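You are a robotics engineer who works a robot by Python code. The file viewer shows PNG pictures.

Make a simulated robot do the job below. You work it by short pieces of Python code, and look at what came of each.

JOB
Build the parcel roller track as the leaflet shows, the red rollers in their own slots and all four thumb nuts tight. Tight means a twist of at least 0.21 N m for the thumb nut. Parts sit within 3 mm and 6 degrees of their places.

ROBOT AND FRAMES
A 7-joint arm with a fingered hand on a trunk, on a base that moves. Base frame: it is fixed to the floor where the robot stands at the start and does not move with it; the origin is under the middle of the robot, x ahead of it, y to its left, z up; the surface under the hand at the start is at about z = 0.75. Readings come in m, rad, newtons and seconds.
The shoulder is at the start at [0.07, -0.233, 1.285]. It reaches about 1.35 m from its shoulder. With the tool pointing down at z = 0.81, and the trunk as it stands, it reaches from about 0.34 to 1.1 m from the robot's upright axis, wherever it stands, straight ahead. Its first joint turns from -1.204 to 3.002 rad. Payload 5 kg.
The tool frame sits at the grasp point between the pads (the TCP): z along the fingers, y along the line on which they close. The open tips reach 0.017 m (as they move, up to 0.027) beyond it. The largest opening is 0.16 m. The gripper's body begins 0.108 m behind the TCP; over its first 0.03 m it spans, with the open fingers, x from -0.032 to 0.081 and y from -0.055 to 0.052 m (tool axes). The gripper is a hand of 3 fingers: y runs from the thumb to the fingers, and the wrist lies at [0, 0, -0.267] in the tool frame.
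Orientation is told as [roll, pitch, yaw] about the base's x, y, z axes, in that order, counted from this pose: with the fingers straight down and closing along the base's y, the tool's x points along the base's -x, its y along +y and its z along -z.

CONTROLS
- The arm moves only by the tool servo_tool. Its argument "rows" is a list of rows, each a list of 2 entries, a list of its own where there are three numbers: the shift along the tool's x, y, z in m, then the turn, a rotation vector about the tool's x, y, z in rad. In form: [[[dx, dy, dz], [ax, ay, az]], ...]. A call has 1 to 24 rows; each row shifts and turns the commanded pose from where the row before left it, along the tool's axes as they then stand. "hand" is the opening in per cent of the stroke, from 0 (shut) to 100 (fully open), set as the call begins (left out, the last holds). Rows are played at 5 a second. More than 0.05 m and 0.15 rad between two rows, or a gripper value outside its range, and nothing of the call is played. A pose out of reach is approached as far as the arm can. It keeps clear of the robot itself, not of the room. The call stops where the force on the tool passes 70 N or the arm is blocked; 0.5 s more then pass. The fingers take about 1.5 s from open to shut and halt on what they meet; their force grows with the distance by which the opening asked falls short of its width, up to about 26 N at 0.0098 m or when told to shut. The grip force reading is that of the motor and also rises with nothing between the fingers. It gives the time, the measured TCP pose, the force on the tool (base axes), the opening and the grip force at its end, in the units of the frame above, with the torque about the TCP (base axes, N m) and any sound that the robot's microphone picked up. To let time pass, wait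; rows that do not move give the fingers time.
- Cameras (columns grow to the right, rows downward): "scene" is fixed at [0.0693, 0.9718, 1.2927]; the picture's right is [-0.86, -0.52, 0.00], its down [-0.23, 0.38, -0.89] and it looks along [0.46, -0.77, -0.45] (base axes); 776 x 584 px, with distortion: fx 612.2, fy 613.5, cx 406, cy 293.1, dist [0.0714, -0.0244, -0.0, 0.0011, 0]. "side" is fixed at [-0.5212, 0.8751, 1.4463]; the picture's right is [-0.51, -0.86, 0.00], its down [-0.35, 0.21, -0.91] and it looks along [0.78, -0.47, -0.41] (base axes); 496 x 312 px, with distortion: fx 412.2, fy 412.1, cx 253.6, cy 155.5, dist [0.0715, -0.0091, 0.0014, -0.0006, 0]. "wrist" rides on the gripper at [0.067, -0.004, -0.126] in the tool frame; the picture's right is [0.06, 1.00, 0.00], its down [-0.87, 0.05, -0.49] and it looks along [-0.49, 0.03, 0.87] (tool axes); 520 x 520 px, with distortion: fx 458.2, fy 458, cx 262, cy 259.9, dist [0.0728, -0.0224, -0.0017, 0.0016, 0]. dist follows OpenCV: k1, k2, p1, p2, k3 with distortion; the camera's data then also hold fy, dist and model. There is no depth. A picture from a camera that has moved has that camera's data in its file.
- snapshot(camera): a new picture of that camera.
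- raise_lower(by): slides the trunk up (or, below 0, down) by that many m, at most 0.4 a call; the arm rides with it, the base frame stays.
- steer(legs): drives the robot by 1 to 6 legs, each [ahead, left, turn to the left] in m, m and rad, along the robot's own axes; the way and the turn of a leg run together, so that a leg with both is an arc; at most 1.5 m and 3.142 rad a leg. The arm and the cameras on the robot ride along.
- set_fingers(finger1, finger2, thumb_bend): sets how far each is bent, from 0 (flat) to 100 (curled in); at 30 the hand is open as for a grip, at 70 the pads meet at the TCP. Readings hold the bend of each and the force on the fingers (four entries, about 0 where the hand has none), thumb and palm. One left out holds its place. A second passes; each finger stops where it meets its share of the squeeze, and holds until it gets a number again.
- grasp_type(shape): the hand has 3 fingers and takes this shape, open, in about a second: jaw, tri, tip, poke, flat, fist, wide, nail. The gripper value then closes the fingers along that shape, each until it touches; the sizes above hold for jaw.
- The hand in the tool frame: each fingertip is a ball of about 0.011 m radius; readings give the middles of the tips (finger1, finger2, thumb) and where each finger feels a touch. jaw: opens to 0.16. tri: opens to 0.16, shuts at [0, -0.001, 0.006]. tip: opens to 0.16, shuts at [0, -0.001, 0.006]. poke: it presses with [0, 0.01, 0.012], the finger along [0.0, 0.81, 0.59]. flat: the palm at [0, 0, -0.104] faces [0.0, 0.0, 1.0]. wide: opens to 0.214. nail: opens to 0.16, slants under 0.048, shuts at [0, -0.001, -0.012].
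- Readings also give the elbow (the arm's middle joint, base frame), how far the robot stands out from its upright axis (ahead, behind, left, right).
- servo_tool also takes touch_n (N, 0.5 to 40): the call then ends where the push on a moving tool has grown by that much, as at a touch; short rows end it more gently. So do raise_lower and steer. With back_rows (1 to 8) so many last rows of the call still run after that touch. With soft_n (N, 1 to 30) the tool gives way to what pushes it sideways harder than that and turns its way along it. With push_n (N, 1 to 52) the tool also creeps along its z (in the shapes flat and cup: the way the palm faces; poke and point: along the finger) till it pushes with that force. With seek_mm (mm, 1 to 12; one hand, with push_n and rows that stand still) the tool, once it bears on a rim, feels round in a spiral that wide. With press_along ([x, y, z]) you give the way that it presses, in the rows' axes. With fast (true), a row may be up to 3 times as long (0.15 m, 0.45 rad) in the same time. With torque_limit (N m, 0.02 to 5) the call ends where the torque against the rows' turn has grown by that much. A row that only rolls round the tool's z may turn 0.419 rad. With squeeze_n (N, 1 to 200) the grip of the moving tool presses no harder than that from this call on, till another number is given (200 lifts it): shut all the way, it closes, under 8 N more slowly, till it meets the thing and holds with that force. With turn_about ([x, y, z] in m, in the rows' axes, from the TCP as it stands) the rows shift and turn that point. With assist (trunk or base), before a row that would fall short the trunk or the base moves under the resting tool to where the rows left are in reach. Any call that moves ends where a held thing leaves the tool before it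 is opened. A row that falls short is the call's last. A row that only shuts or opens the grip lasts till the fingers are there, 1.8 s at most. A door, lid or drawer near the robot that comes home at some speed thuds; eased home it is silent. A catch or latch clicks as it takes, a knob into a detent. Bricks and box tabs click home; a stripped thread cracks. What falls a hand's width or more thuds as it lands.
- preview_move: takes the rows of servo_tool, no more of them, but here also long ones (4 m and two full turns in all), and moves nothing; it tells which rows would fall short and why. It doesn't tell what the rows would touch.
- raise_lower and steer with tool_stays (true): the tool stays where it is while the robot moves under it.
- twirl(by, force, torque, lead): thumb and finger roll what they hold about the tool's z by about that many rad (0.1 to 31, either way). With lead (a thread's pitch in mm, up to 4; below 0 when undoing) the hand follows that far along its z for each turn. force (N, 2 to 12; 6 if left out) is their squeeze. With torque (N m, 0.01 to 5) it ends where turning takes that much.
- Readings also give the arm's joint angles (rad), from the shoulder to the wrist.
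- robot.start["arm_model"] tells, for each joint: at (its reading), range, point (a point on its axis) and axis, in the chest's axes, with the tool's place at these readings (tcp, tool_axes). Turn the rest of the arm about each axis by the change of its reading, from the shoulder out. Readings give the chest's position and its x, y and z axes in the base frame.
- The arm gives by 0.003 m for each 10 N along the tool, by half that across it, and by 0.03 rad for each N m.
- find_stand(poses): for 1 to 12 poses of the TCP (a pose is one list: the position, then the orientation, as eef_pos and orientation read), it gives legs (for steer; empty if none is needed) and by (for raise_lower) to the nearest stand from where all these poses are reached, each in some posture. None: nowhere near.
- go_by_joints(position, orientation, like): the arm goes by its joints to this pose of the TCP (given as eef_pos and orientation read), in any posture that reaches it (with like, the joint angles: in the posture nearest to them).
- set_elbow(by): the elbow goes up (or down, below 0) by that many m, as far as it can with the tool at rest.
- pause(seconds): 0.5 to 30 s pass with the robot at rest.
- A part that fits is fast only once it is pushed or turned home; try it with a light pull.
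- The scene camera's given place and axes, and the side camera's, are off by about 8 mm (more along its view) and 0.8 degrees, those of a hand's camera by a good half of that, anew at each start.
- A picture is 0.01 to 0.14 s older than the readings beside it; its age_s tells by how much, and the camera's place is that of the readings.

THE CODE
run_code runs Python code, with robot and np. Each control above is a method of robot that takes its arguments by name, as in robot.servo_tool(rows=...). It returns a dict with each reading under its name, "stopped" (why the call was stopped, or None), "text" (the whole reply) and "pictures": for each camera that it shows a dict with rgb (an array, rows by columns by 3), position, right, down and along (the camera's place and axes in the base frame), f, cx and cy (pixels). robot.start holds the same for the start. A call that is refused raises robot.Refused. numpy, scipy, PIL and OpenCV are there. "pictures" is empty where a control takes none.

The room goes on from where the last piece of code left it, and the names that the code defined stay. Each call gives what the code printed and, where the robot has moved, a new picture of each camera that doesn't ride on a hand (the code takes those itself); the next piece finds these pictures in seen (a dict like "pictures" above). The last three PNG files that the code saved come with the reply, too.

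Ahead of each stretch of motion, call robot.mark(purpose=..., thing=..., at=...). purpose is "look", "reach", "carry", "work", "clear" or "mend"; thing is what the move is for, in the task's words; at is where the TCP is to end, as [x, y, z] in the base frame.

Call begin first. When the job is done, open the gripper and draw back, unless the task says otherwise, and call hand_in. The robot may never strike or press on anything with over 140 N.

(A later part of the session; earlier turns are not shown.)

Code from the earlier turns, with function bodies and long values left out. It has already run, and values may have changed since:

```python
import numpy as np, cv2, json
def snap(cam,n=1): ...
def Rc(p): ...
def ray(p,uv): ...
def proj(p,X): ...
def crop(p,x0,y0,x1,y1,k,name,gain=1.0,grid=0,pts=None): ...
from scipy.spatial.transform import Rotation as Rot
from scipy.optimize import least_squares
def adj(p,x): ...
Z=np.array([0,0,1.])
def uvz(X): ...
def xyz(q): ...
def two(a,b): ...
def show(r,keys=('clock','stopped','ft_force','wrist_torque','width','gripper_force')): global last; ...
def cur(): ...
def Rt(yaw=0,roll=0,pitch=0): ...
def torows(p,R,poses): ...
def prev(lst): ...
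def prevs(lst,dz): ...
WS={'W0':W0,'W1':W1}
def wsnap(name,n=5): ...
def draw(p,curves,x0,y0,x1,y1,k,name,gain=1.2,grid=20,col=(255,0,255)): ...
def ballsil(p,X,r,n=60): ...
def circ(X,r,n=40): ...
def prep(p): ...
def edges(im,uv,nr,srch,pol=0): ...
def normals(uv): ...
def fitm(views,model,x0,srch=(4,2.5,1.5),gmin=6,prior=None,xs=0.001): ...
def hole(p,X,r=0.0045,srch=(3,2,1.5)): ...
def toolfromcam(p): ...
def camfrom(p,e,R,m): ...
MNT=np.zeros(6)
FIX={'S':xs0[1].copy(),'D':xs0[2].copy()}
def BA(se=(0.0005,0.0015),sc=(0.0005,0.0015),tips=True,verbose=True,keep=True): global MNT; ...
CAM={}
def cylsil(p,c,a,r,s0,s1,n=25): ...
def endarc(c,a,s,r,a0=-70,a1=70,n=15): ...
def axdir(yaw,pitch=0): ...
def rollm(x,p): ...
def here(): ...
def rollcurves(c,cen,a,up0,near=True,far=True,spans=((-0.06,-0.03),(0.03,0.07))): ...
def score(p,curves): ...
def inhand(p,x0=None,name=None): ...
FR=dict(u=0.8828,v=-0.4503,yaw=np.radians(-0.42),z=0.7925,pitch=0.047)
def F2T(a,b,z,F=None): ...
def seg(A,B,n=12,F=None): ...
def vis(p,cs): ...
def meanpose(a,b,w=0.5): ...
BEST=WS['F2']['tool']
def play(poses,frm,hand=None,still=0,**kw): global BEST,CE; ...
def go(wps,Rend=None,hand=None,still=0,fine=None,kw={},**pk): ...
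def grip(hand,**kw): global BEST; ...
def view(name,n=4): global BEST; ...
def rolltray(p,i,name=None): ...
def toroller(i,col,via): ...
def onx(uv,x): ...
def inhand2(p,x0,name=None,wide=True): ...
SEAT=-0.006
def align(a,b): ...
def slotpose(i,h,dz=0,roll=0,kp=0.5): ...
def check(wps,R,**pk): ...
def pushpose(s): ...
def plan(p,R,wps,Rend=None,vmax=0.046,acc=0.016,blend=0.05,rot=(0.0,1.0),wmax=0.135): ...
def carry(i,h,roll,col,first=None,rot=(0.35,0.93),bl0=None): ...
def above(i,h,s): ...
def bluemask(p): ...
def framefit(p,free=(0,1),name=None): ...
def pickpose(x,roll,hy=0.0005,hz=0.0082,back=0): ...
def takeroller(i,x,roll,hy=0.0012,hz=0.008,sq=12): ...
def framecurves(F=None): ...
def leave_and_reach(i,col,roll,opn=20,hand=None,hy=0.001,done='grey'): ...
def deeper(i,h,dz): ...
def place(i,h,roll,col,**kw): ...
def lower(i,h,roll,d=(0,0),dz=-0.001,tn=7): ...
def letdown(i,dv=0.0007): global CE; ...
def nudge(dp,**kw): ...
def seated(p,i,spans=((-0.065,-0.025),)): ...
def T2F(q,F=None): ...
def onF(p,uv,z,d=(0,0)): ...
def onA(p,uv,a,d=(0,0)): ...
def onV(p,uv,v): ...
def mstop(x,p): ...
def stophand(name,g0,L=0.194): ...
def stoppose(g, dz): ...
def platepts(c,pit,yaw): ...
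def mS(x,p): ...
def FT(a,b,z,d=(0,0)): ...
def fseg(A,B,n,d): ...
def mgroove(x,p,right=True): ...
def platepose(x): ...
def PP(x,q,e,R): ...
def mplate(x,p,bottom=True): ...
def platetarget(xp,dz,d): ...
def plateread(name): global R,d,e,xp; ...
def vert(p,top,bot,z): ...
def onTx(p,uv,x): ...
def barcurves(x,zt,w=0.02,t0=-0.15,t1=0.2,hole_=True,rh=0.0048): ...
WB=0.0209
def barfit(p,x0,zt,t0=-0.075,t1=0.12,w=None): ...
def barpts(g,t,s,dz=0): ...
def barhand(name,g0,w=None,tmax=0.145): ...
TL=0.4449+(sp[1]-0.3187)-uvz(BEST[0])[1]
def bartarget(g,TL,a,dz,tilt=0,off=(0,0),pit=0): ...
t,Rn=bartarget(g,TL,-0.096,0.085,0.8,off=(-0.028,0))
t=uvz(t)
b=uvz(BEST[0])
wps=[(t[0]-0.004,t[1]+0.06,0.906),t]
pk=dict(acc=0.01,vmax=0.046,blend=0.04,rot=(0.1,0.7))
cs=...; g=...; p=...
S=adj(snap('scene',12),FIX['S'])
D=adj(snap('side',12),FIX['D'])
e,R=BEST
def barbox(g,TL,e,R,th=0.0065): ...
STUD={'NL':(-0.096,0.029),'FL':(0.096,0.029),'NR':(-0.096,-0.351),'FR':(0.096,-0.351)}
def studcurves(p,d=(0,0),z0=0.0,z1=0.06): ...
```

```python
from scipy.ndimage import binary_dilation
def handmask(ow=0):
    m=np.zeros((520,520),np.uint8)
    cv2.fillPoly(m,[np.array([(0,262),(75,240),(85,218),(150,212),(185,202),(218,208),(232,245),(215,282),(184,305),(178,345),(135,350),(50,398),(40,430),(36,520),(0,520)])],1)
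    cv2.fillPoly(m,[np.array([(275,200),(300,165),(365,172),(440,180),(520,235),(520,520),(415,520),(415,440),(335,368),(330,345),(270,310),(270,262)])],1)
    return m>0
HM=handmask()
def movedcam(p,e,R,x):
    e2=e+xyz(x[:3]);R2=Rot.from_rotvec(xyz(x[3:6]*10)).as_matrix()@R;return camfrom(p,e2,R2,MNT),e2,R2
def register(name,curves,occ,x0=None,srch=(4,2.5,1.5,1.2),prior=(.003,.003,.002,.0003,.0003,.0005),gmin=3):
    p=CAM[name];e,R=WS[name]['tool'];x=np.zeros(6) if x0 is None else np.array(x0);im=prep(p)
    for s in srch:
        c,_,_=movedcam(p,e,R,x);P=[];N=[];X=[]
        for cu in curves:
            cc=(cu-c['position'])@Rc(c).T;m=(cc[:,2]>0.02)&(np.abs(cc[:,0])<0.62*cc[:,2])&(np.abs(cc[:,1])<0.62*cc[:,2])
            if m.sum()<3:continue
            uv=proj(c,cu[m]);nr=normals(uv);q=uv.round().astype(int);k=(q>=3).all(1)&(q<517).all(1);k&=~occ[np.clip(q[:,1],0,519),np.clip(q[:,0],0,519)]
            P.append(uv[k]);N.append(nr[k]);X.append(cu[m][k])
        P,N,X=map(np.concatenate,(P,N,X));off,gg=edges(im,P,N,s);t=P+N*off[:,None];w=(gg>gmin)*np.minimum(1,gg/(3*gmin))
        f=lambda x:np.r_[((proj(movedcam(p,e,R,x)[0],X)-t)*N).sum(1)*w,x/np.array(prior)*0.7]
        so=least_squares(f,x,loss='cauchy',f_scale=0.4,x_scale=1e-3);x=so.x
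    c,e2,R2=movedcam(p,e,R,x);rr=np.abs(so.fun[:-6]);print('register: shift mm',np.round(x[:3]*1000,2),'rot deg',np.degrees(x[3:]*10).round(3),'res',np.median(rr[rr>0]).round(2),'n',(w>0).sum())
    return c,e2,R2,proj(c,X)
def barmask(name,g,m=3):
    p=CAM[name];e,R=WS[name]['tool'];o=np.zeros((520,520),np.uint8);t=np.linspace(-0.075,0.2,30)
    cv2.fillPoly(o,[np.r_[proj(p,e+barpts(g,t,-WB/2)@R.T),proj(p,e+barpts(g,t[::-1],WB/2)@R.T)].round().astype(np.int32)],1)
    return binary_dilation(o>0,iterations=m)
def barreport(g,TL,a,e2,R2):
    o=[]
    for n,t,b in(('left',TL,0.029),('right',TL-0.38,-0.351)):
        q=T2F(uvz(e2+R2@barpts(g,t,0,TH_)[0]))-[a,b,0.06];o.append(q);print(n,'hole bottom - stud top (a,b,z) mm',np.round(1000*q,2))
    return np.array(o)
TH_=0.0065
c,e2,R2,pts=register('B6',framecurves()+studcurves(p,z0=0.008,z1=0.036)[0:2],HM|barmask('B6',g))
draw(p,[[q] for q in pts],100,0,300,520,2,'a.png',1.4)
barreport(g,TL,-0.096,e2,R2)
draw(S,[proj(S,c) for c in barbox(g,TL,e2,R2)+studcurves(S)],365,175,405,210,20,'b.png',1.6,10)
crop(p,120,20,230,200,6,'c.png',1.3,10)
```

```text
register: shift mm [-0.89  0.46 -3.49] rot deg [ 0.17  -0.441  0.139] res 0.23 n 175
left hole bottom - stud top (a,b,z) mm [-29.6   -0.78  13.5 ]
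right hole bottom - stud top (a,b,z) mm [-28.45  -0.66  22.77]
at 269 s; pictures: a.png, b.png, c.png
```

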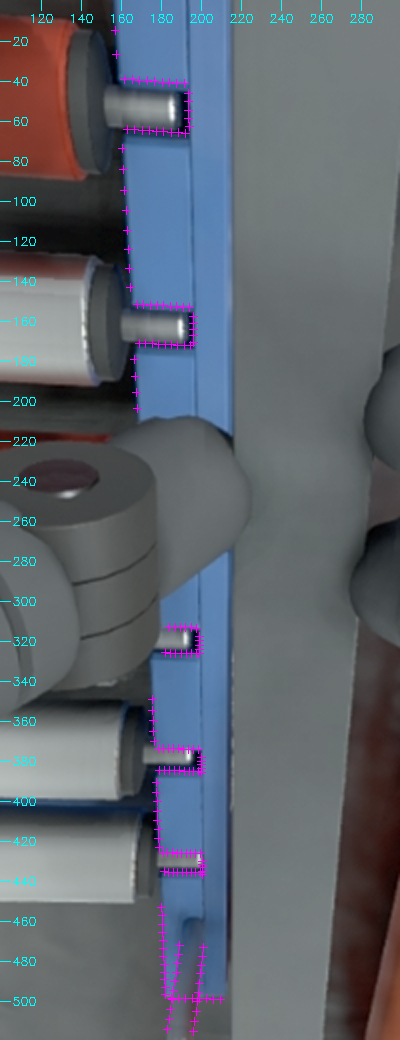

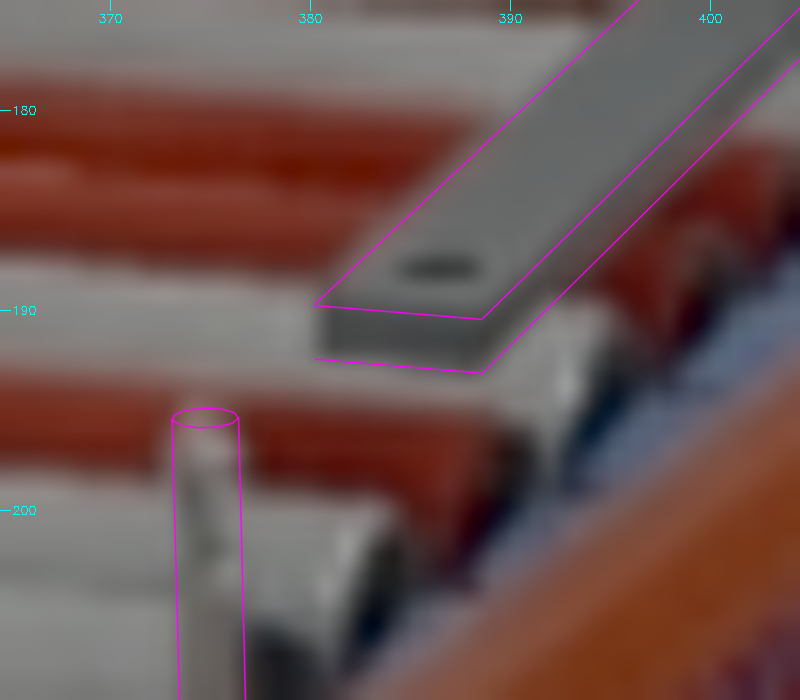

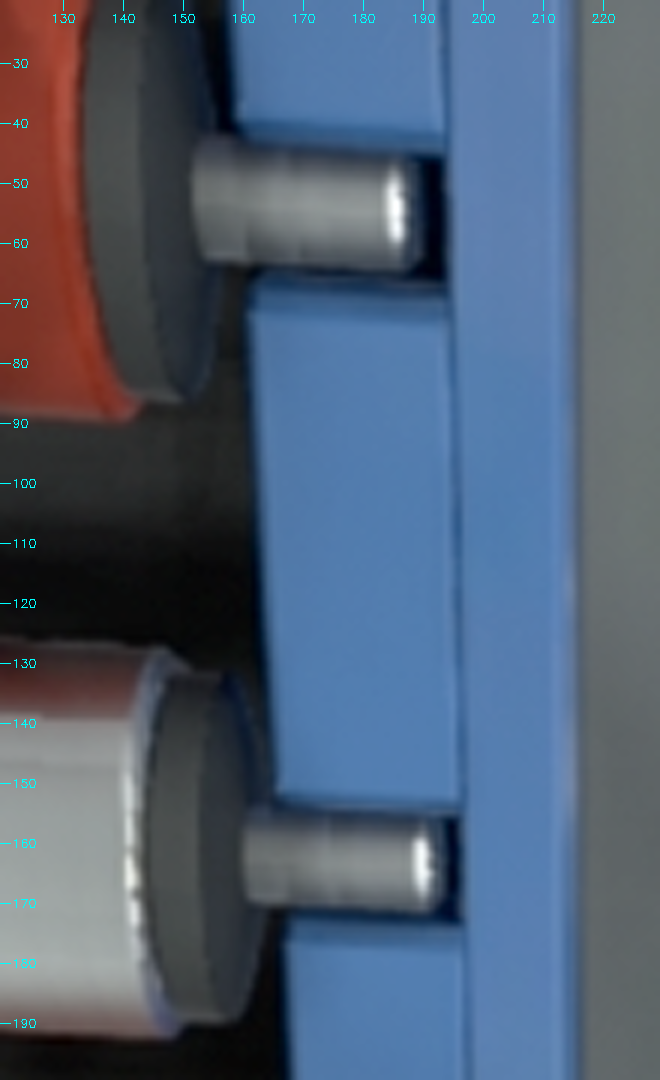

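```python
PRI=(.003,.003,.0003,.00003,.00003,.0005)
def railcurves(sg):
    F=FR;o=[seg((sg*(F['wi']+.002),F['e'],0),(sg*(F['wo']-.002),F['e'],0),10),seg((sg*F['wi'],F['e']-.002,0),(sg*F['wi'],0.012,0),20),seg((sg*F['wo'],F['e']-.002,0),(sg*F['wo'],-0.39,0),100)]
    for i in range(8):
        b=-i*F['pitch'];o+=[seg((sg*F['wi'],b-0.010,0),(sg*F['wi'],b-0.036,0),14)]
    return o
def rollsil(p,sg,a0=0.045,a1=0.073):
    ax=FT(1,0,0)-FT(0,0,0);return [c for i in range(8) for c in cylsil(p,FT(0,-i*0.046,SEAT),sg*ax,0.015,a0,a1,10)]
def rollends(sg,off=np.zeros(8)):
    ax=FT(1,0,0)-FT(0,0,0);return [endarc(FT(off[i],-i*0.046,SEAT),ax,sg*0.077,0.0147,*ang,14) for i,ang in zip(range(8),[(-70,20) if False else (-45,45)]*8)]
p=CAM['B6'];occ=HM|barmask('B6',g,4)
c,e2,R2,pts=register('B6',railcurves(-1)+rollsil(p,-1)+cylsil(p,FT(-0.096,0.029,0),Z,0.004,0.008,0.036,10),occ,prior=PRI)
barreport(g,TL,-0.096,e2,R2)
def teachends(c,sg,occ):
    off=np.zeros(8);ok=np.zeros(8,bool);cs=[]
    for i in range(8):
        q=vis(c,[rollends(sg)[i]])
        if not q or len(q[0])<14:continue
        q=q[0].round().astype(int)
        if (q<3).any() or (q>516).any() or occ[q[:,1],q[:,0]].mean()>0.1:continue
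        def m(x,p): o=np.zeros(8);o[i]=x[0];return [rollends(sg,o)[i]]
        best=max((score(c,m([a],c))*(1-0.0*abs(a)),a) for a in np.arange(-0.002,0.0021,0.00025))[1]
        x,er,fr=fitm(c,m,[best],(1.5,1.2),gmin=3);off[i]=x[0];ok[i]=True;print(i+1,round(x[0]*1000,2),round(er,2),fr);cs+=m(x,c)
    return off,ok,cs
ROFF,ROK,cs=teachends(c,-1,occ)
draw(c,[[q] for q in pts]+[proj(c,k) for k in cs],60,0,260,520,2,'a.png',1.4)
draw(c,[proj(c,k) for k in cs],110,0,200,200,5,'b.png',1.4)
draw(c,[proj(c,k) for k in cs],130,340,220,460,8,'c.png',1.4)
```

```text
register: shift mm [-0.35 -0.8  -2.19] rot deg [ 0.002 -0.     0.139] res 0.32 n 173
left hole bottom - stud top (a,b,z) mm [-29.16  -2.08  14.16]
right hole bottom - stud top (a,b,z) mm [-27.94  -1.93  24.57]
1 -1.13 0.2 1.0
2 1.57 0.27 1.0
5 0.79 0.33 1.0
6 0.87 0.21 1.0
at 269 s; pictures: a.png, b.png, c.png
```

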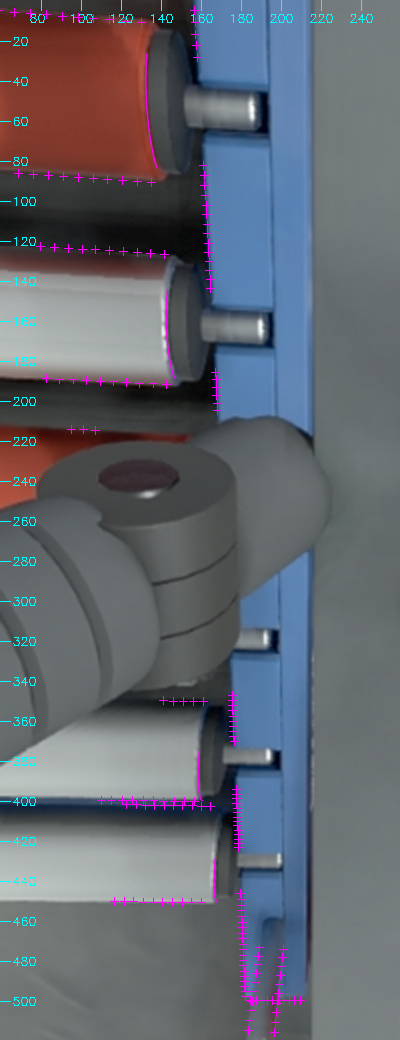

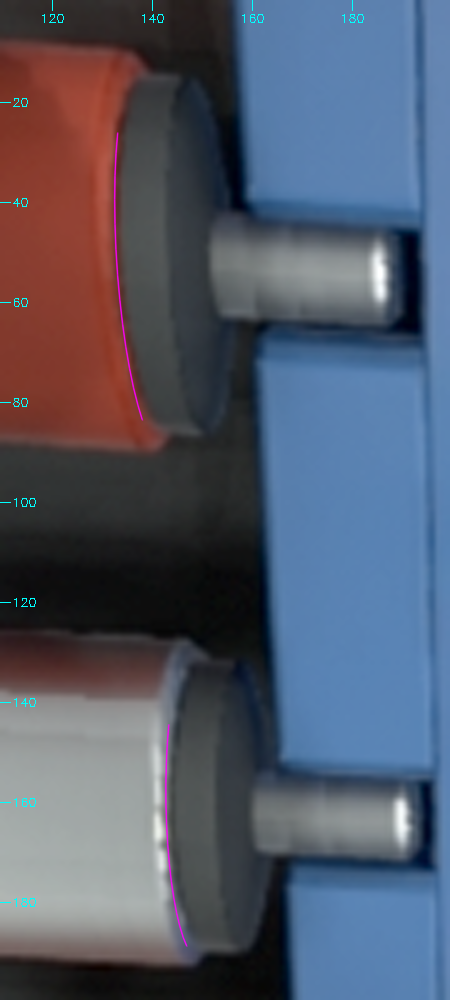

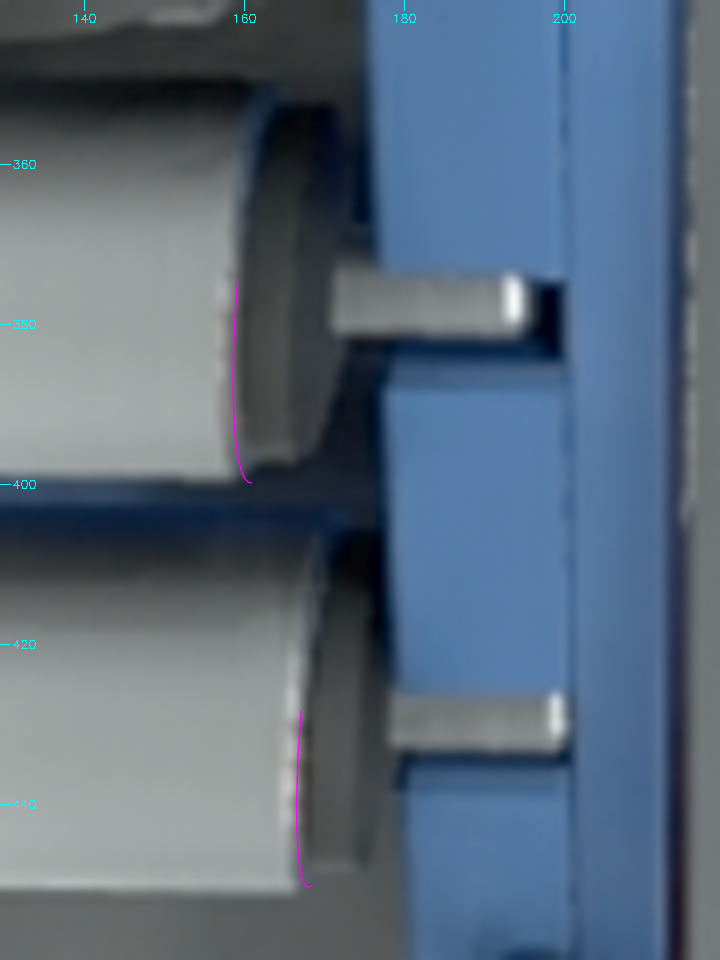

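```python
p=CAM['B6']
for n,uv,z in(('s6 chamfer -',(176,39.6),0),('s6 chamfer +',(176,71),0),('s6 gap -',(191,45.3),-0.0018),('s6 gap +',(191,66.3),-0.0018),('s5 top -',(182,153),0),('s5 +',(182,177),0),('s5 gap+',(193,172.8),-0.0018),('s2 top -',(188,373.8),0),('s2 top +',(188,387.7),0),('s1 top -',(188,426.2),0),('s1 top +',(190,438),0),('end',(205,497.3),0),('stud foot',(194,458.3),0)):
    print(n,np.round(1000*onF(p,uv,z),2))
crop(p,170,440,230,520,12,'a.png',1.3,10)
```

```text
s6 chamfer - [ -91.37 -235.48    0.  ]
s6 chamfer + [ -90.79 -223.69    0.  ]
s6 gap - [ -97.21 -233.58   -1.8 ]
s6 gap + [ -96.95 -225.63   -1.8 ]
s5 top - [ -91.89 -188.73    0.  ]
s5 + [ -91.44 -177.11    0.  ]
s5 gap+ [ -96.5  -178.82   -1.8 ]
s2 top - [-90.78 -50.5    0.  ]
s2 top + [-90.5  -38.87   0.  ]
s1 top - [-89.67  -4.23   0.  ]
s1 top + [-90.74   7.12   0.  ]
end [-100.41   70.46    0.  ]
stud foot [-93.07  27.57   0.  ]
at 269 s; pictures: a.png
```

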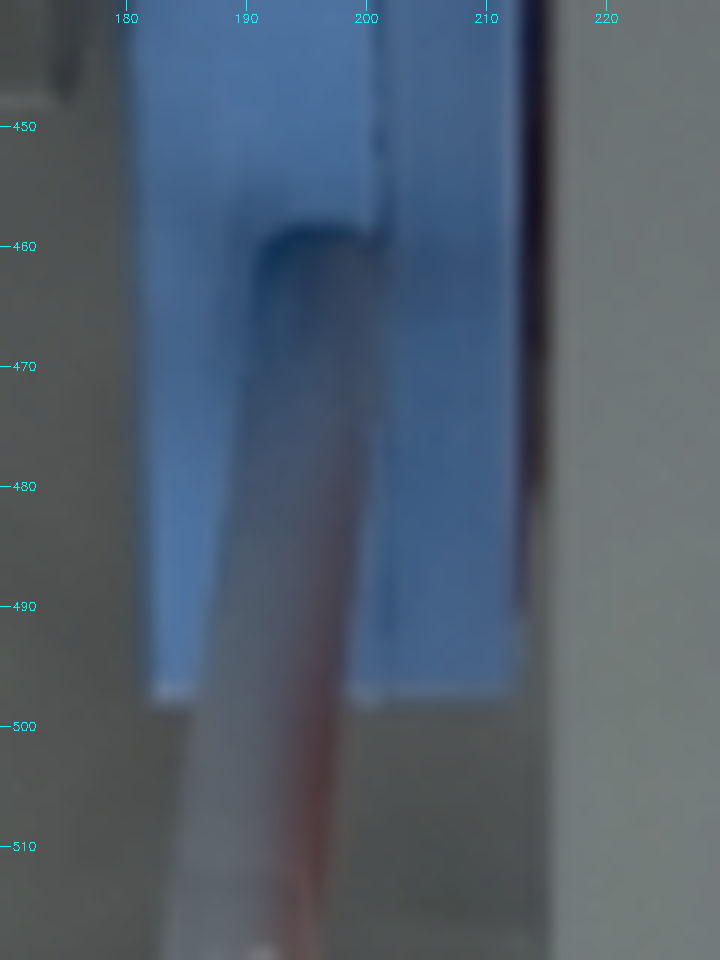

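```python
def rollmarks(c,sg,zs=None):
    zs=SEAT+0.0013;ax=FT(1,0,0)-FT(0,0,0);o=[]
    for i in range(8):
        cen=FT(0,-i*0.046,zs);dd=T2F(uvz(c['position']))-T2F(uvz(cen));an=np.degrees(np.arctan2(dd[1],dd[2]))
        o+=cylsil(c,cen,sg*ax,0.015,0.05,0.073,10)+[endarc(cen+ax*ROFF[i],ax,sg*0.077,0.0147,an-50,an+40,20)]
    return o
def teach(c,curves,occ,srch=2.5,gmin=7):
    im=prep(c);out=[]
    for cu in curves:
        cc=(cu-c['position'])@Rc(c).T
        if (cc[:,2]<0.02).any() or (np.abs(cc[:,:2])>0.62*cc[:,2:]).any():continue
        uv=proj(c,cu);nr=normals(uv);q=uv.round().astype(int);k=(q>=4).all(1)&(q<516).all(1);k&=~occ[np.clip(q[:,1],0,519),np.clip(q[:,0],0,519)]
        off,gg=edges(im,uv,nr,srch);k&=gg>gmin
        if k.sum()<6:continue
        s=np.arange(len(uv));pf=np.polyfit(s[k],off[k],1);k&=np.abs(off-np.polyval(pf,s))<0.5
        if k.sum()<6:continue
        o2=np.polyval(np.polyfit(s[k],off[k],1),s);dd=ray(c,(uv+nr*o2[:,None])[k])
        out.append(c['position']+dd*np.linalg.norm(cu[k]-c['position'],axis=1)[:,None])
    return out
e,R=WS['B6']['tool'];c,e2,R2=movedcam(p,e,R,np.array([-0.00035,-0.0006,-0.0006,0,0,np.radians(0.139)/10]))
MARK=teach(c,rollmarks(c,-1),occ);print(len(MARK),[len(m) for m in MARK])
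draw(c,[proj(c,k) for k in MARK],60,0,260,520,2,'b.png',1.4)
g[1]=0.0031;g[3]=np.radians(1.85)/10
barreport(g,TL,-0.096,e2,R2)
t,Rn=bartarget(g,TL,-0.096,0.060+TH_+0.004,0.8)
# move relative to the registered pose
def gorel(t,Rn,e2,R2,via=None,**k):
    e,R=BEST;dR=Rn@R2.T;return go(([uvz(e+(via-e2))] if via is not None else [])+[uvz(e+(t-e2))],dR@R,fine=True,**k)
gorel(t,Rn,e2,R2,via=t+[0,0,0.008],acc=0.006,blend=0.008,rot=(0,0.7))
def barlook(name,a,marks=None,keepz=True):
    global g,e2,R2
    p=view(name);e,R=WS[name]['tool']
    g1,cs=barhand(name,g)
    def m(x,p): return [e+barpts([x[0],g[1],x[1],g[3]],np.linspace(t0,t1,n),s*(WB/2+x[2]+x[3]*t0*10))@R.T for s in(-1,1) for t0,t1,n in((-0.06,-0.027,50),(0.03,0.145,70))]
    x,er,fr=fitm(p,m,[g1[0],g1[2],0,0],(3,2,1.5),gmin=2);g[0],g[2]=x[0],x[1];print(' y',round(x[0]*1000,2),'yaw',np.degrees(x[1]*10).round(3))
    c,e2,R2,pts=register(name,marks or MARK,HM|barmask(name,g,3),prior=PRI,srch=(6,4,2.5,1.5,1.2))
    draw(c,[[q] for q in pts]+[proj(p,k) for k in cs],60,0,360,520,2,'a.png',1.4)
    return barreport(g,TL,a,e2,R2)
o=barlook('B7',-0.096)
S=adj(snap('scene',12),FIX['S']);draw(S,[proj(S,c) for c in barbox(g,TL,e2,R2)+studcurves(S)],355,135,435,215,12,'c.png',1.6,10)
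```

```text
10 [10, 20, 10, 19, 10, 10, 15, 8, 10, 18]
left hole bottom - stud top (a,b,z) mm [-29.17  -1.86  15.11]
right hole bottom - stud top (a,b,z) mm [-27.95  -1.73  24.86]
uvz [ 0.7824 -0.6352  0.8675] rpy(table) [ 0.74 -1.78 88.96] clock=270.1 stopped=None ft_force=[-0.1, 0.3, -2.0] wrist_torque=[-0.06, -0.01, 0.0] width=0.0162 gripper_force=22.2
  rows 5 err mm [-1.5  0.2 -1.2] deg [-0.07 -0.07  0.16] q [1.508, 1.868, -2.019, 1.803, -1.061, -0.066, -0.96]
  fingers [10.8, 9.6, 0.0, 0.0, 20.2, 0.0] 
B7 tool [ 0.7821 -0.6356  0.8674] [ 0.77 -1.83 89.01] cam-eef [-0.6 -0.7 -0.3]
bar in tool: y,z mm [-0.15  2.06] yaw,pitch [0.54 1.87] 0.11 0.98
 y -0.15 yaw 0.542
register: shift mm [ 0.39 -0.16 -0.71] rot deg [ 0.    -0.     0.126] res 0.15 n 125
left hole bottom - stud top (a,b,z) mm [-1.83  0.48  2.5 ]
right hole bottom - stud top (a,b,z) mm [-0.62  0.48  2.6 ]
at 270 s; pictures: scene, side, b.png, a.png, c.png
```

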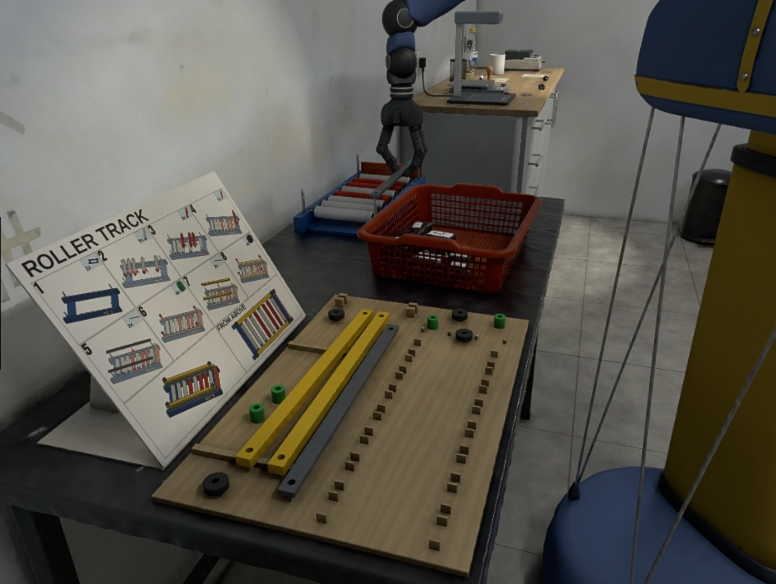

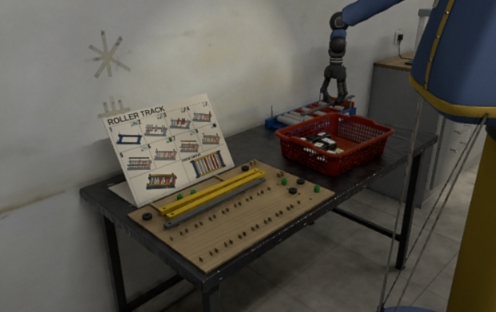

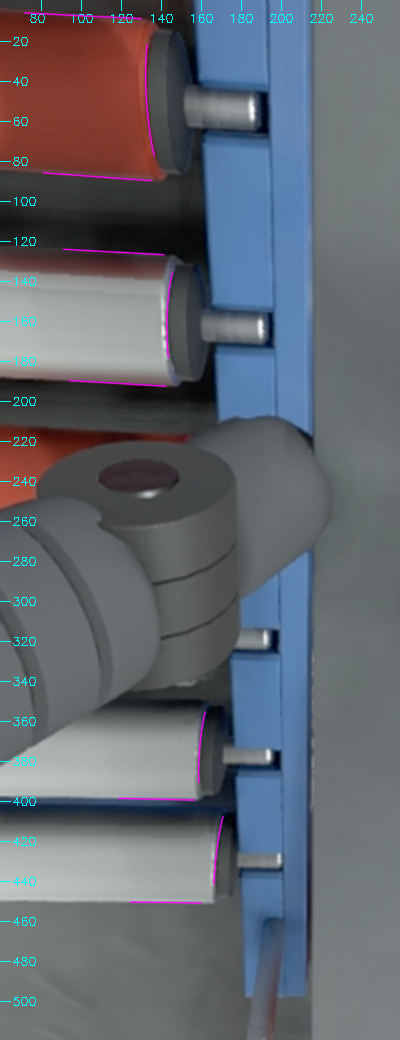

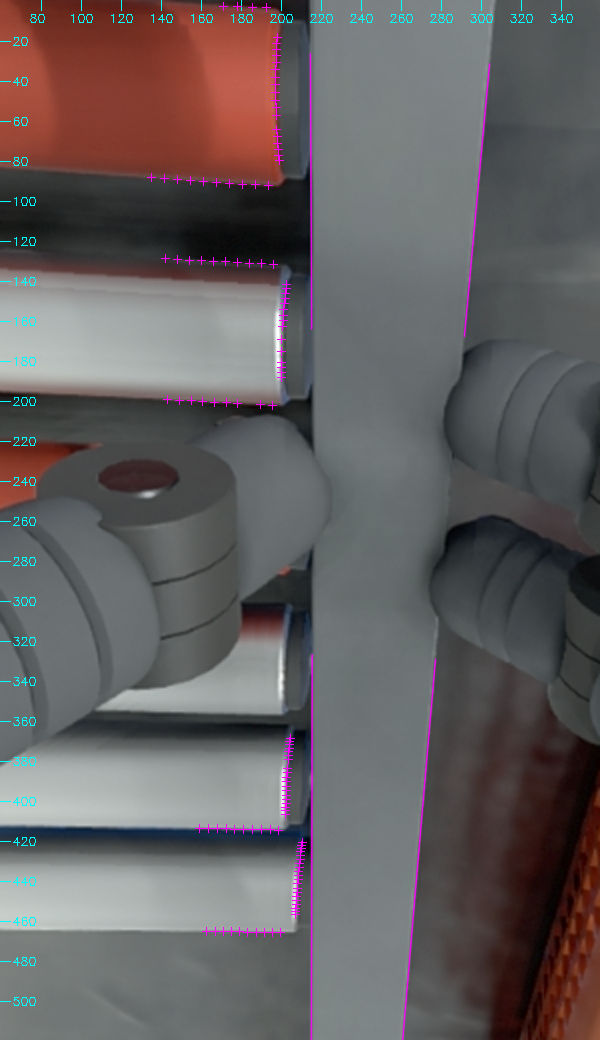

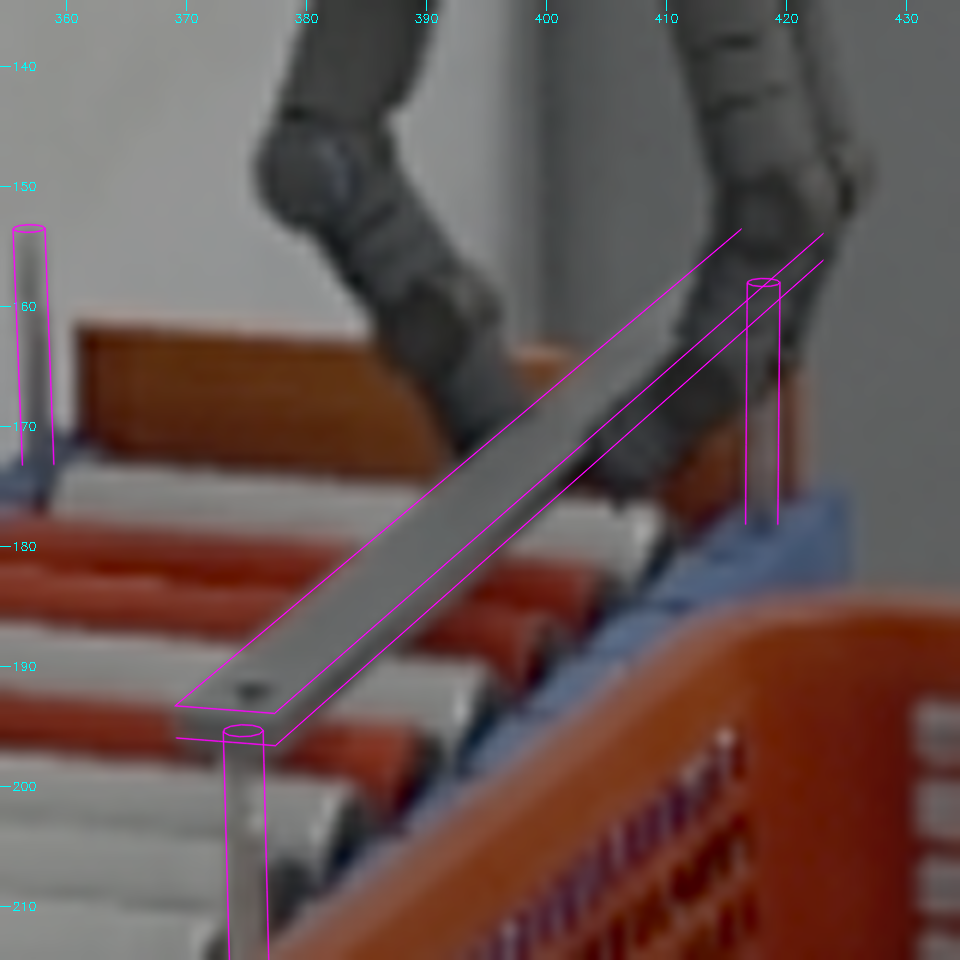

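```python
def barcorrect(o,dz=0,k=1.0,**kw):
    """o: hole offsets (left,right); turns about the bar's middle and shifts"""
    e,R=BEST;dyaw=(o[0,0]-o[1,0])/0.38*k;m=o.mean(0);mid=e+R@barpts(g,TL-0.19,0)[0];dR=Rot.from_rotvec(Z*dyaw).as_matrix()
    t=mid+dR@(e-mid)+xyz([-m[0]*k,-m[1]*k,dz]);return play([(t,dR@R)],BEST,**kw)
barcorrect(o,0.0)
o=barlook('B8',-0.096)
```

```text
uvz [ 0.7846 -0.636   0.8663] rpy(table) [ 0.74 -1.89 88.96] clock=270.6 stopped=None ft_force=[-0.5, -0.5, -2.2] wrist_torque=[-0.04, 0.01, 0.03] width=0.0162 gripper_force=21.7
  rows 1 err mm [ 1.3  0.  -1.1] deg [ 0.06 -0.02  0.13] q [1.508, 1.864, -2.019, 1.798, -1.059, -0.065, -0.962]
  fingers [10.8, 9.6, 0.0, 0.0, 20.4, 0.1] 
B8 tool [ 0.7849 -0.636   0.8667] [ 0.76 -1.83 89.01] cam-eef [0.7 0.  0.8]
bar in tool: y,z mm [-0.12  2.46] yaw,pitch [0.54 1.98] 0.09 0.98
 y -0.12 yaw 0.541
register: shift mm [ 0.08  0.14 -0.38] rot deg [ 0.001 -0.     0.111] res 0.19 n 115
left hole bottom - stud top (a,b,z) mm [0.72 0.37 2.17]
right hole bottom - stud top (a,b,z) mm [1.84 0.38 2.26]
at 271 s; pictures: scene, side, a.png
```

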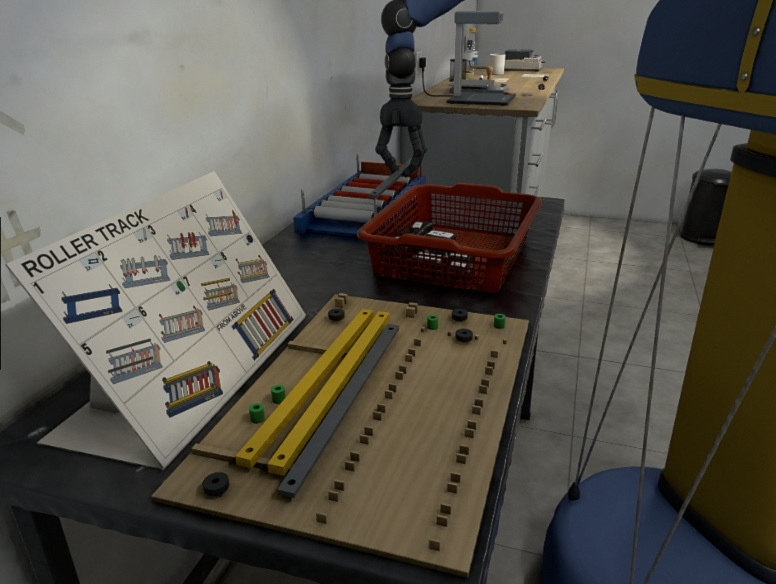

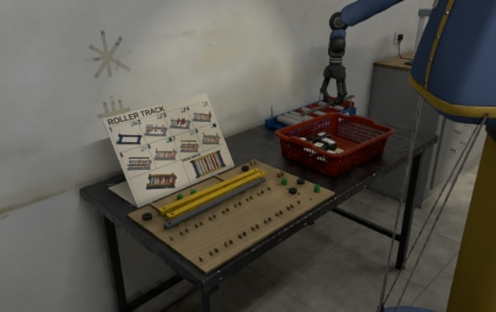

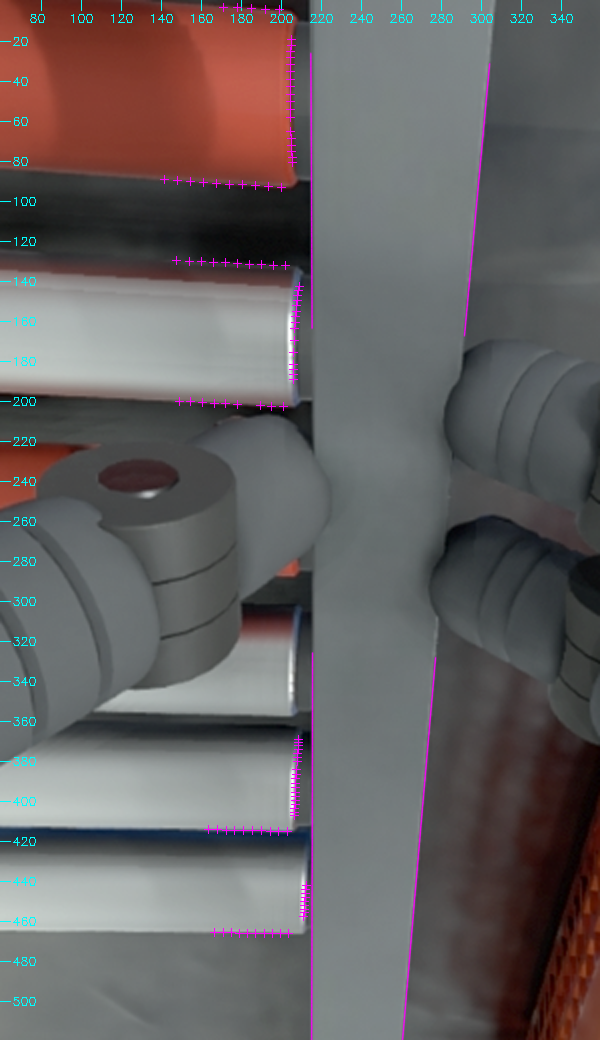

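```python
o2=o.copy();o2[:,0]-=0.45*o[:,0].mean();o2[:,1]=0
barcorrect(o2,0.0)
o=barlook('B9',-0.096)
```

```text
uvz [ 0.7836 -0.6362  0.8679] rpy(table) [ 1.03 -2.23 88.62] clock=271.3 stopped=None ft_force=[-0.2, -0.5, -2.5] wrist_torque=[-0.03, -0.01, 0.0] width=0.0162 gripper_force=22.3
  rows 1 err mm [-0.5 -0.2  1.2] deg [ 0.41  0.27 -0.22] q [1.508, 1.868, -2.018, 1.794, -1.061, -0.054, -0.958]
  fingers [10.8, 9.5, 0.0, 0.1, 20.3, 0.0] 
B9 tool [ 0.7838 -0.6357  0.8679] [ 0.97 -2.29 88.57] cam-eef [0.4 1.  0. ]
bar in tool: y,z mm [-0.18  1.86] yaw,pitch [0.54 1.95] 0.09 0.97
 y -0.18 yaw 0.542
register: shift mm [ 0.42 -0.94 -0.92] rot deg [-0.    -0.     0.092] res 0.15 n 112
left hole bottom - stud top (a,b,z) mm [ 1.65 -0.33  4.57]
right hole bottom - stud top (a,b,z) mm [-0.22 -0.31  1.6 ]
at 271 s; pictures: scene, side, a.png
```

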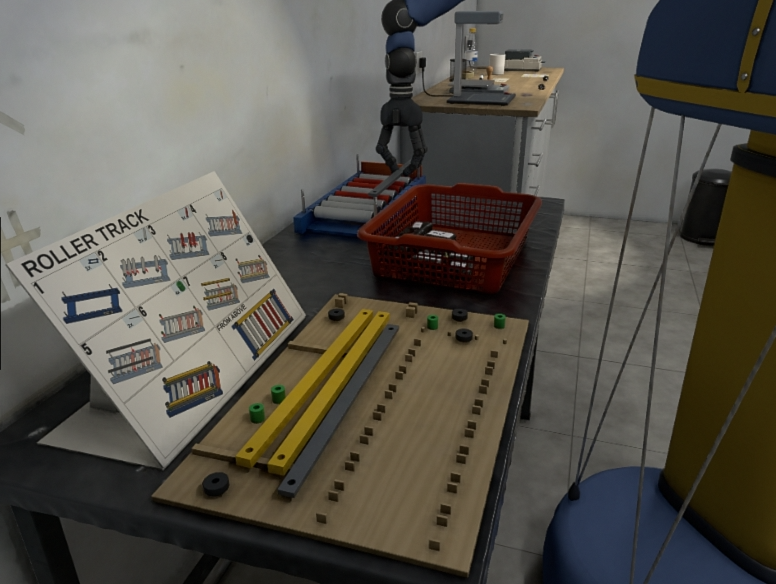

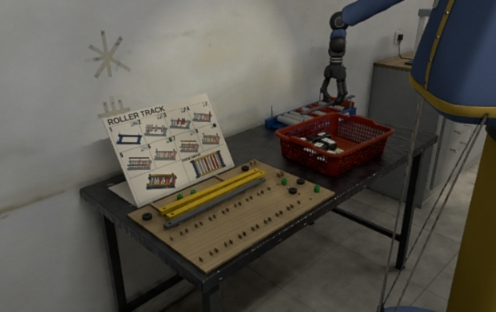

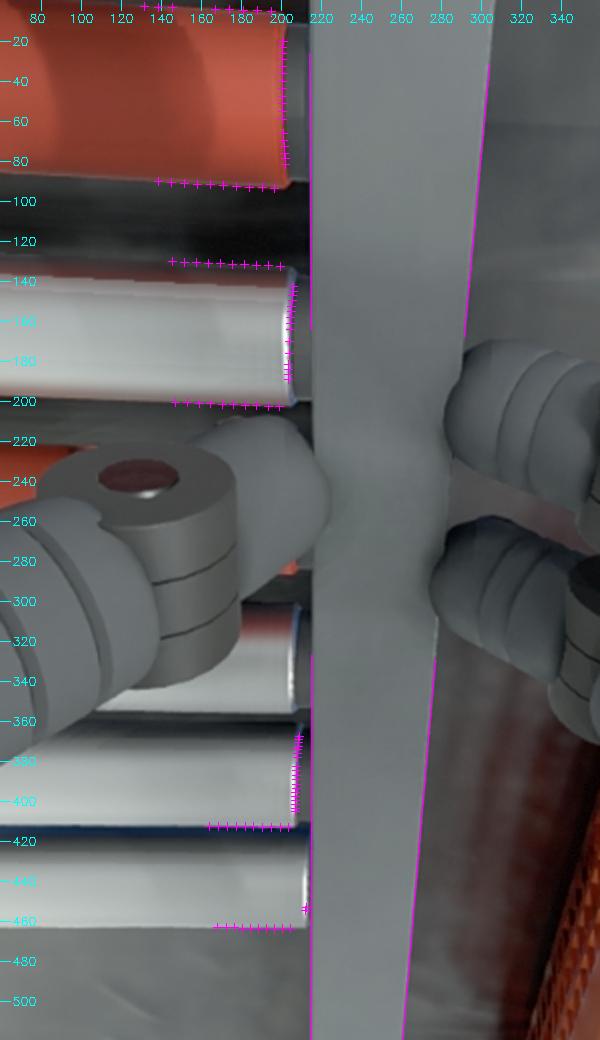

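```python
nudge((0,0,-0.004))
o=barlook('B10',-0.096)
def sidelook(name='c.png'):
    D=adj(snap('side',12),FIX['D']);S=adj(snap('scene',12),FIX['S'])
    draw(S,[proj(S,c) for c in barbox(g,TL,e2,R2)+studcurves(S)],345,140,435,215,11,'b.png',1.6,10)
    draw(D,[proj(D,c) for c in barbox(g,TL,e2,R2)+studcurves(D)],285,80,365,130,13,'c.png',1.6,10)
sidelook()
```

```text
uvz [ 0.7846 -0.6357  0.8638] rpy(table) [ 1.03 -2.23 88.62] clock=271.8 stopped=None ft_force=[0.0, -0.5, -2.0] wrist_torque=[-0.02, 0.01, 0.0] width=0.0162 gripper_force=22.1
  rows 1 err mm [ 0.8 -0.  -0.1] deg [-0.05  0.06  0.05] q [1.506, 1.864, -2.025, 1.792, -1.051, -0.054, -0.956]
  fingers [10.8, 9.8, 0.0, 0.0, 20.4, 0.1] 
B10 tool [ 0.7843 -0.6353  0.8638] [ 1.01 -2.29 88.6 ] cam-eef [-0.6  0.9 -0.1]
bar in tool: y,z mm [-0.11  2.75] yaw,pitch [0.52 1.11] 0.14 0.97
 y -0.1 yaw 0.527
register: shift mm [-0.04 -0.74 -0.63] rot deg [-0.001  0.     0.048] res 0.16 n 109
left hole bottom - stud top (a,b,z) mm [1.68 0.3  0.72]
right hole bottom - stud top (a,b,z) mm [-0.4   0.32 -2.26]
at 272 s; pictures: scene, side, a.png, b.png, c.png
```

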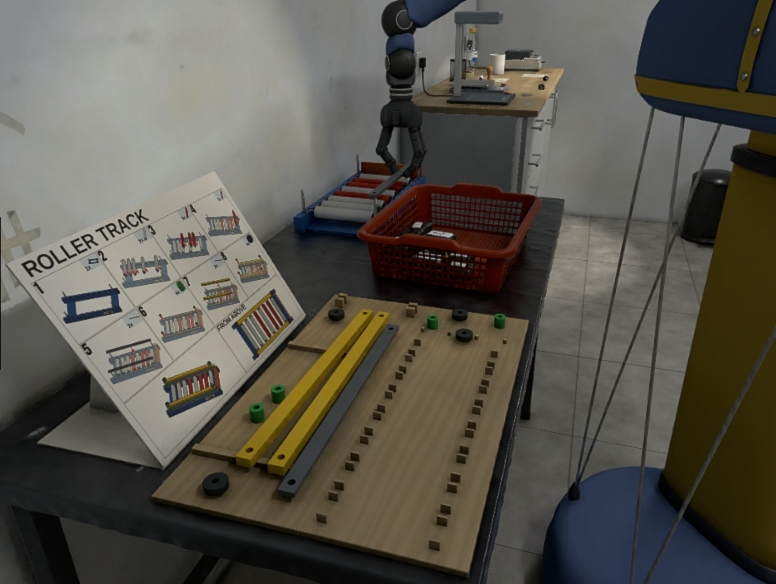

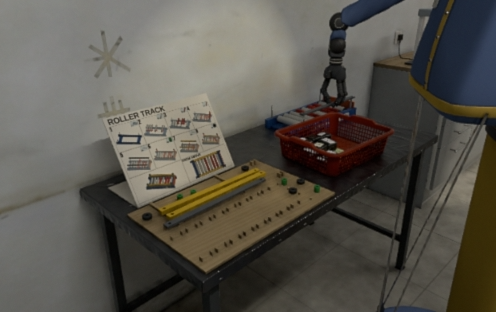

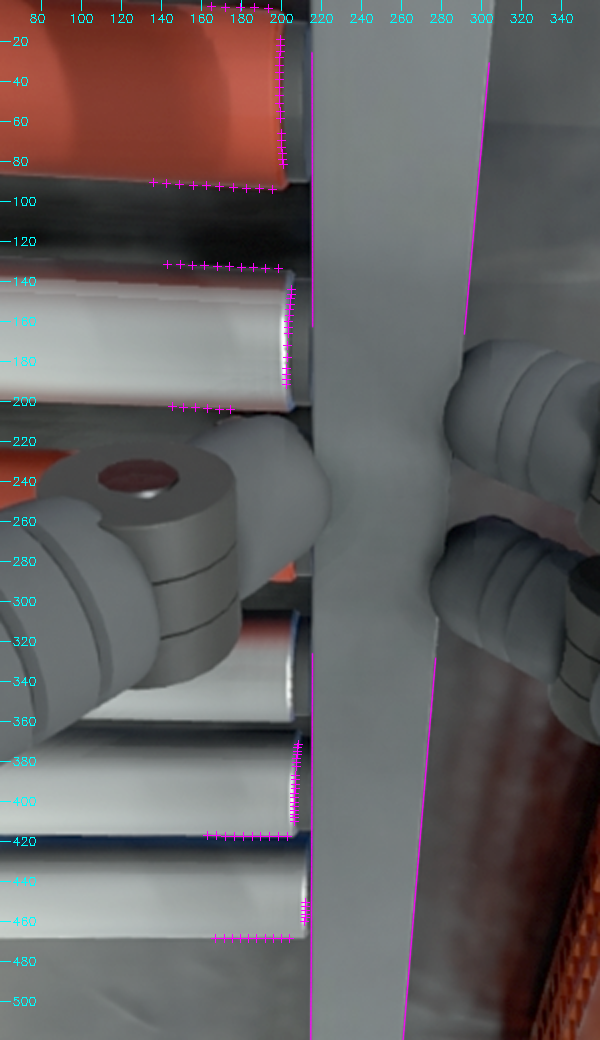

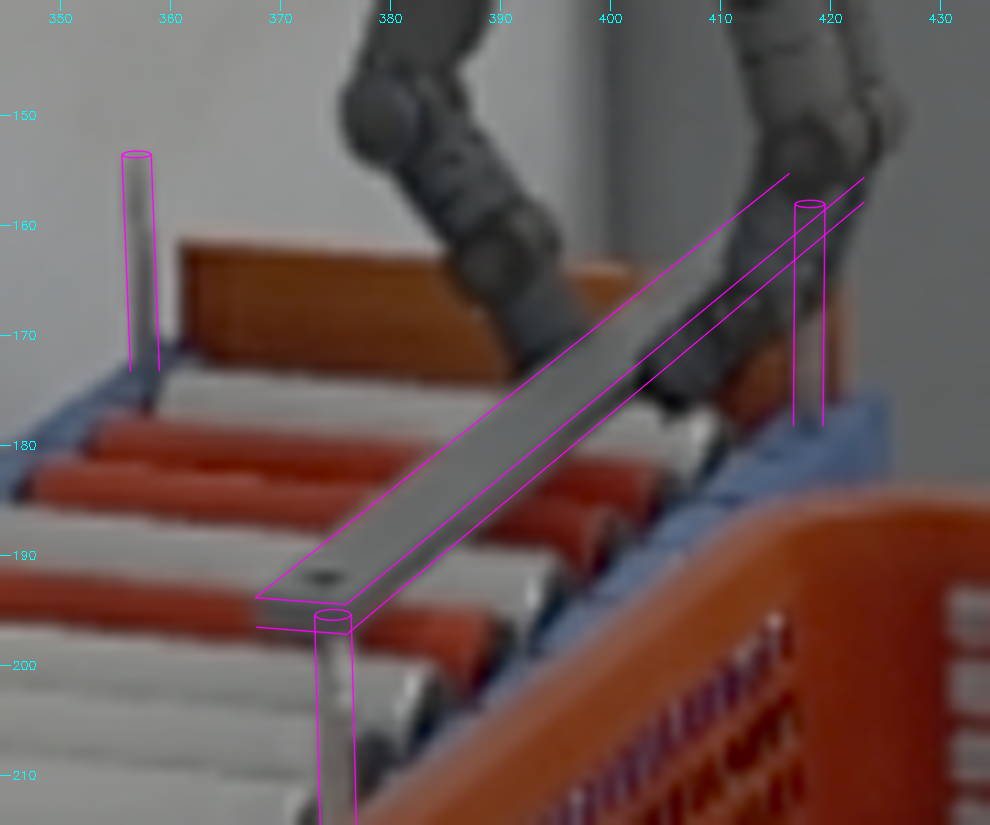

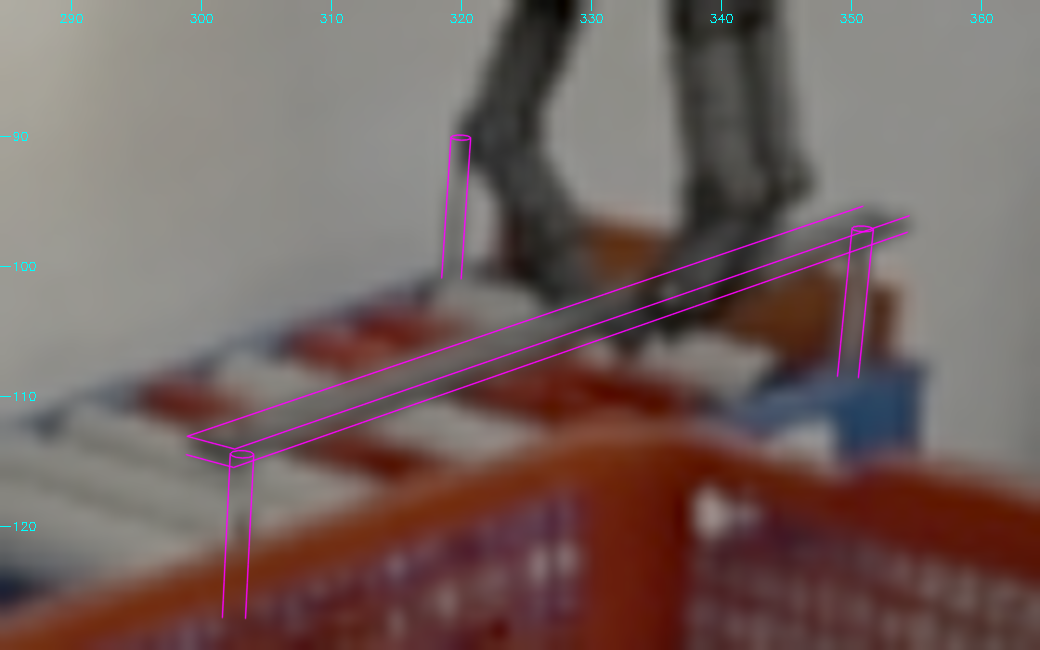

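```python
def swing(piv_t,dmm,dz,n=3,db=0,**kw):
    """turns the bar about its hole at piv_t so that the other hole shifts by dmm (along a), sinking dz"""
    e,R=BEST;piv=e+R@barpts(g,piv_t,0)[0];sg=1 if piv_t<TL-0.2 else -1;ps=[]
    for k in np.arange(1,n+1)/n:
        dR=Rot.from_rotvec(Z*(-sg*dmm/380*k)).as_matrix();ps.append((piv+dR@(e-piv)+xyz([0,db*k,dz*k]),dR@R))
    return play(ps,BEST,**kw)
swing(TL-0.38,-2.2,-0.002)
o=barlook('B11',-0.096);sidelook()
```

```text
uvz [ 0.7847 -0.6349  0.8621] rpy(table) [ 1.03 -2.18 89.02] clock=272.7 stopped=None ft_force=[1.3, 0.1, -1.7] wrist_torque=[-0.06, 0.02, 0.01] width=0.0162 gripper_force=22.3
  rows 3 err mm [1.4 0.4 0.3] deg [-0.11  0.03  0.09] q [1.496, 1.864, -2.012, 1.798, -1.054, -0.054, -0.96]
  fingers [10.9, 9.5, 0.0, 0.1, 20.4, 0.1] 
B11 tool [ 0.7838 -0.6344  0.8614] [ 1.02 -2.21 89.04] cam-eef [-1.7  0.9 -1.5]
bar in tool: y,z mm [-0.19  2.09] yaw,pitch [0.55 1.79] 0.11 0.97
 y -0.19 yaw 0.551
register: shift mm [-0.49 -0.32 -0.26] rot deg [-0.001 -0.     0.087] res 0.17 n 118
left hole bottom - stud top (a,b,z) mm [-1.02  1.54 -1.61]
right hole bottom - stud top (a,b,z) mm [ 0.23  1.55 -4.08]
at 273 s; pictures: scene, side, a.png, b.png, c.png
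```

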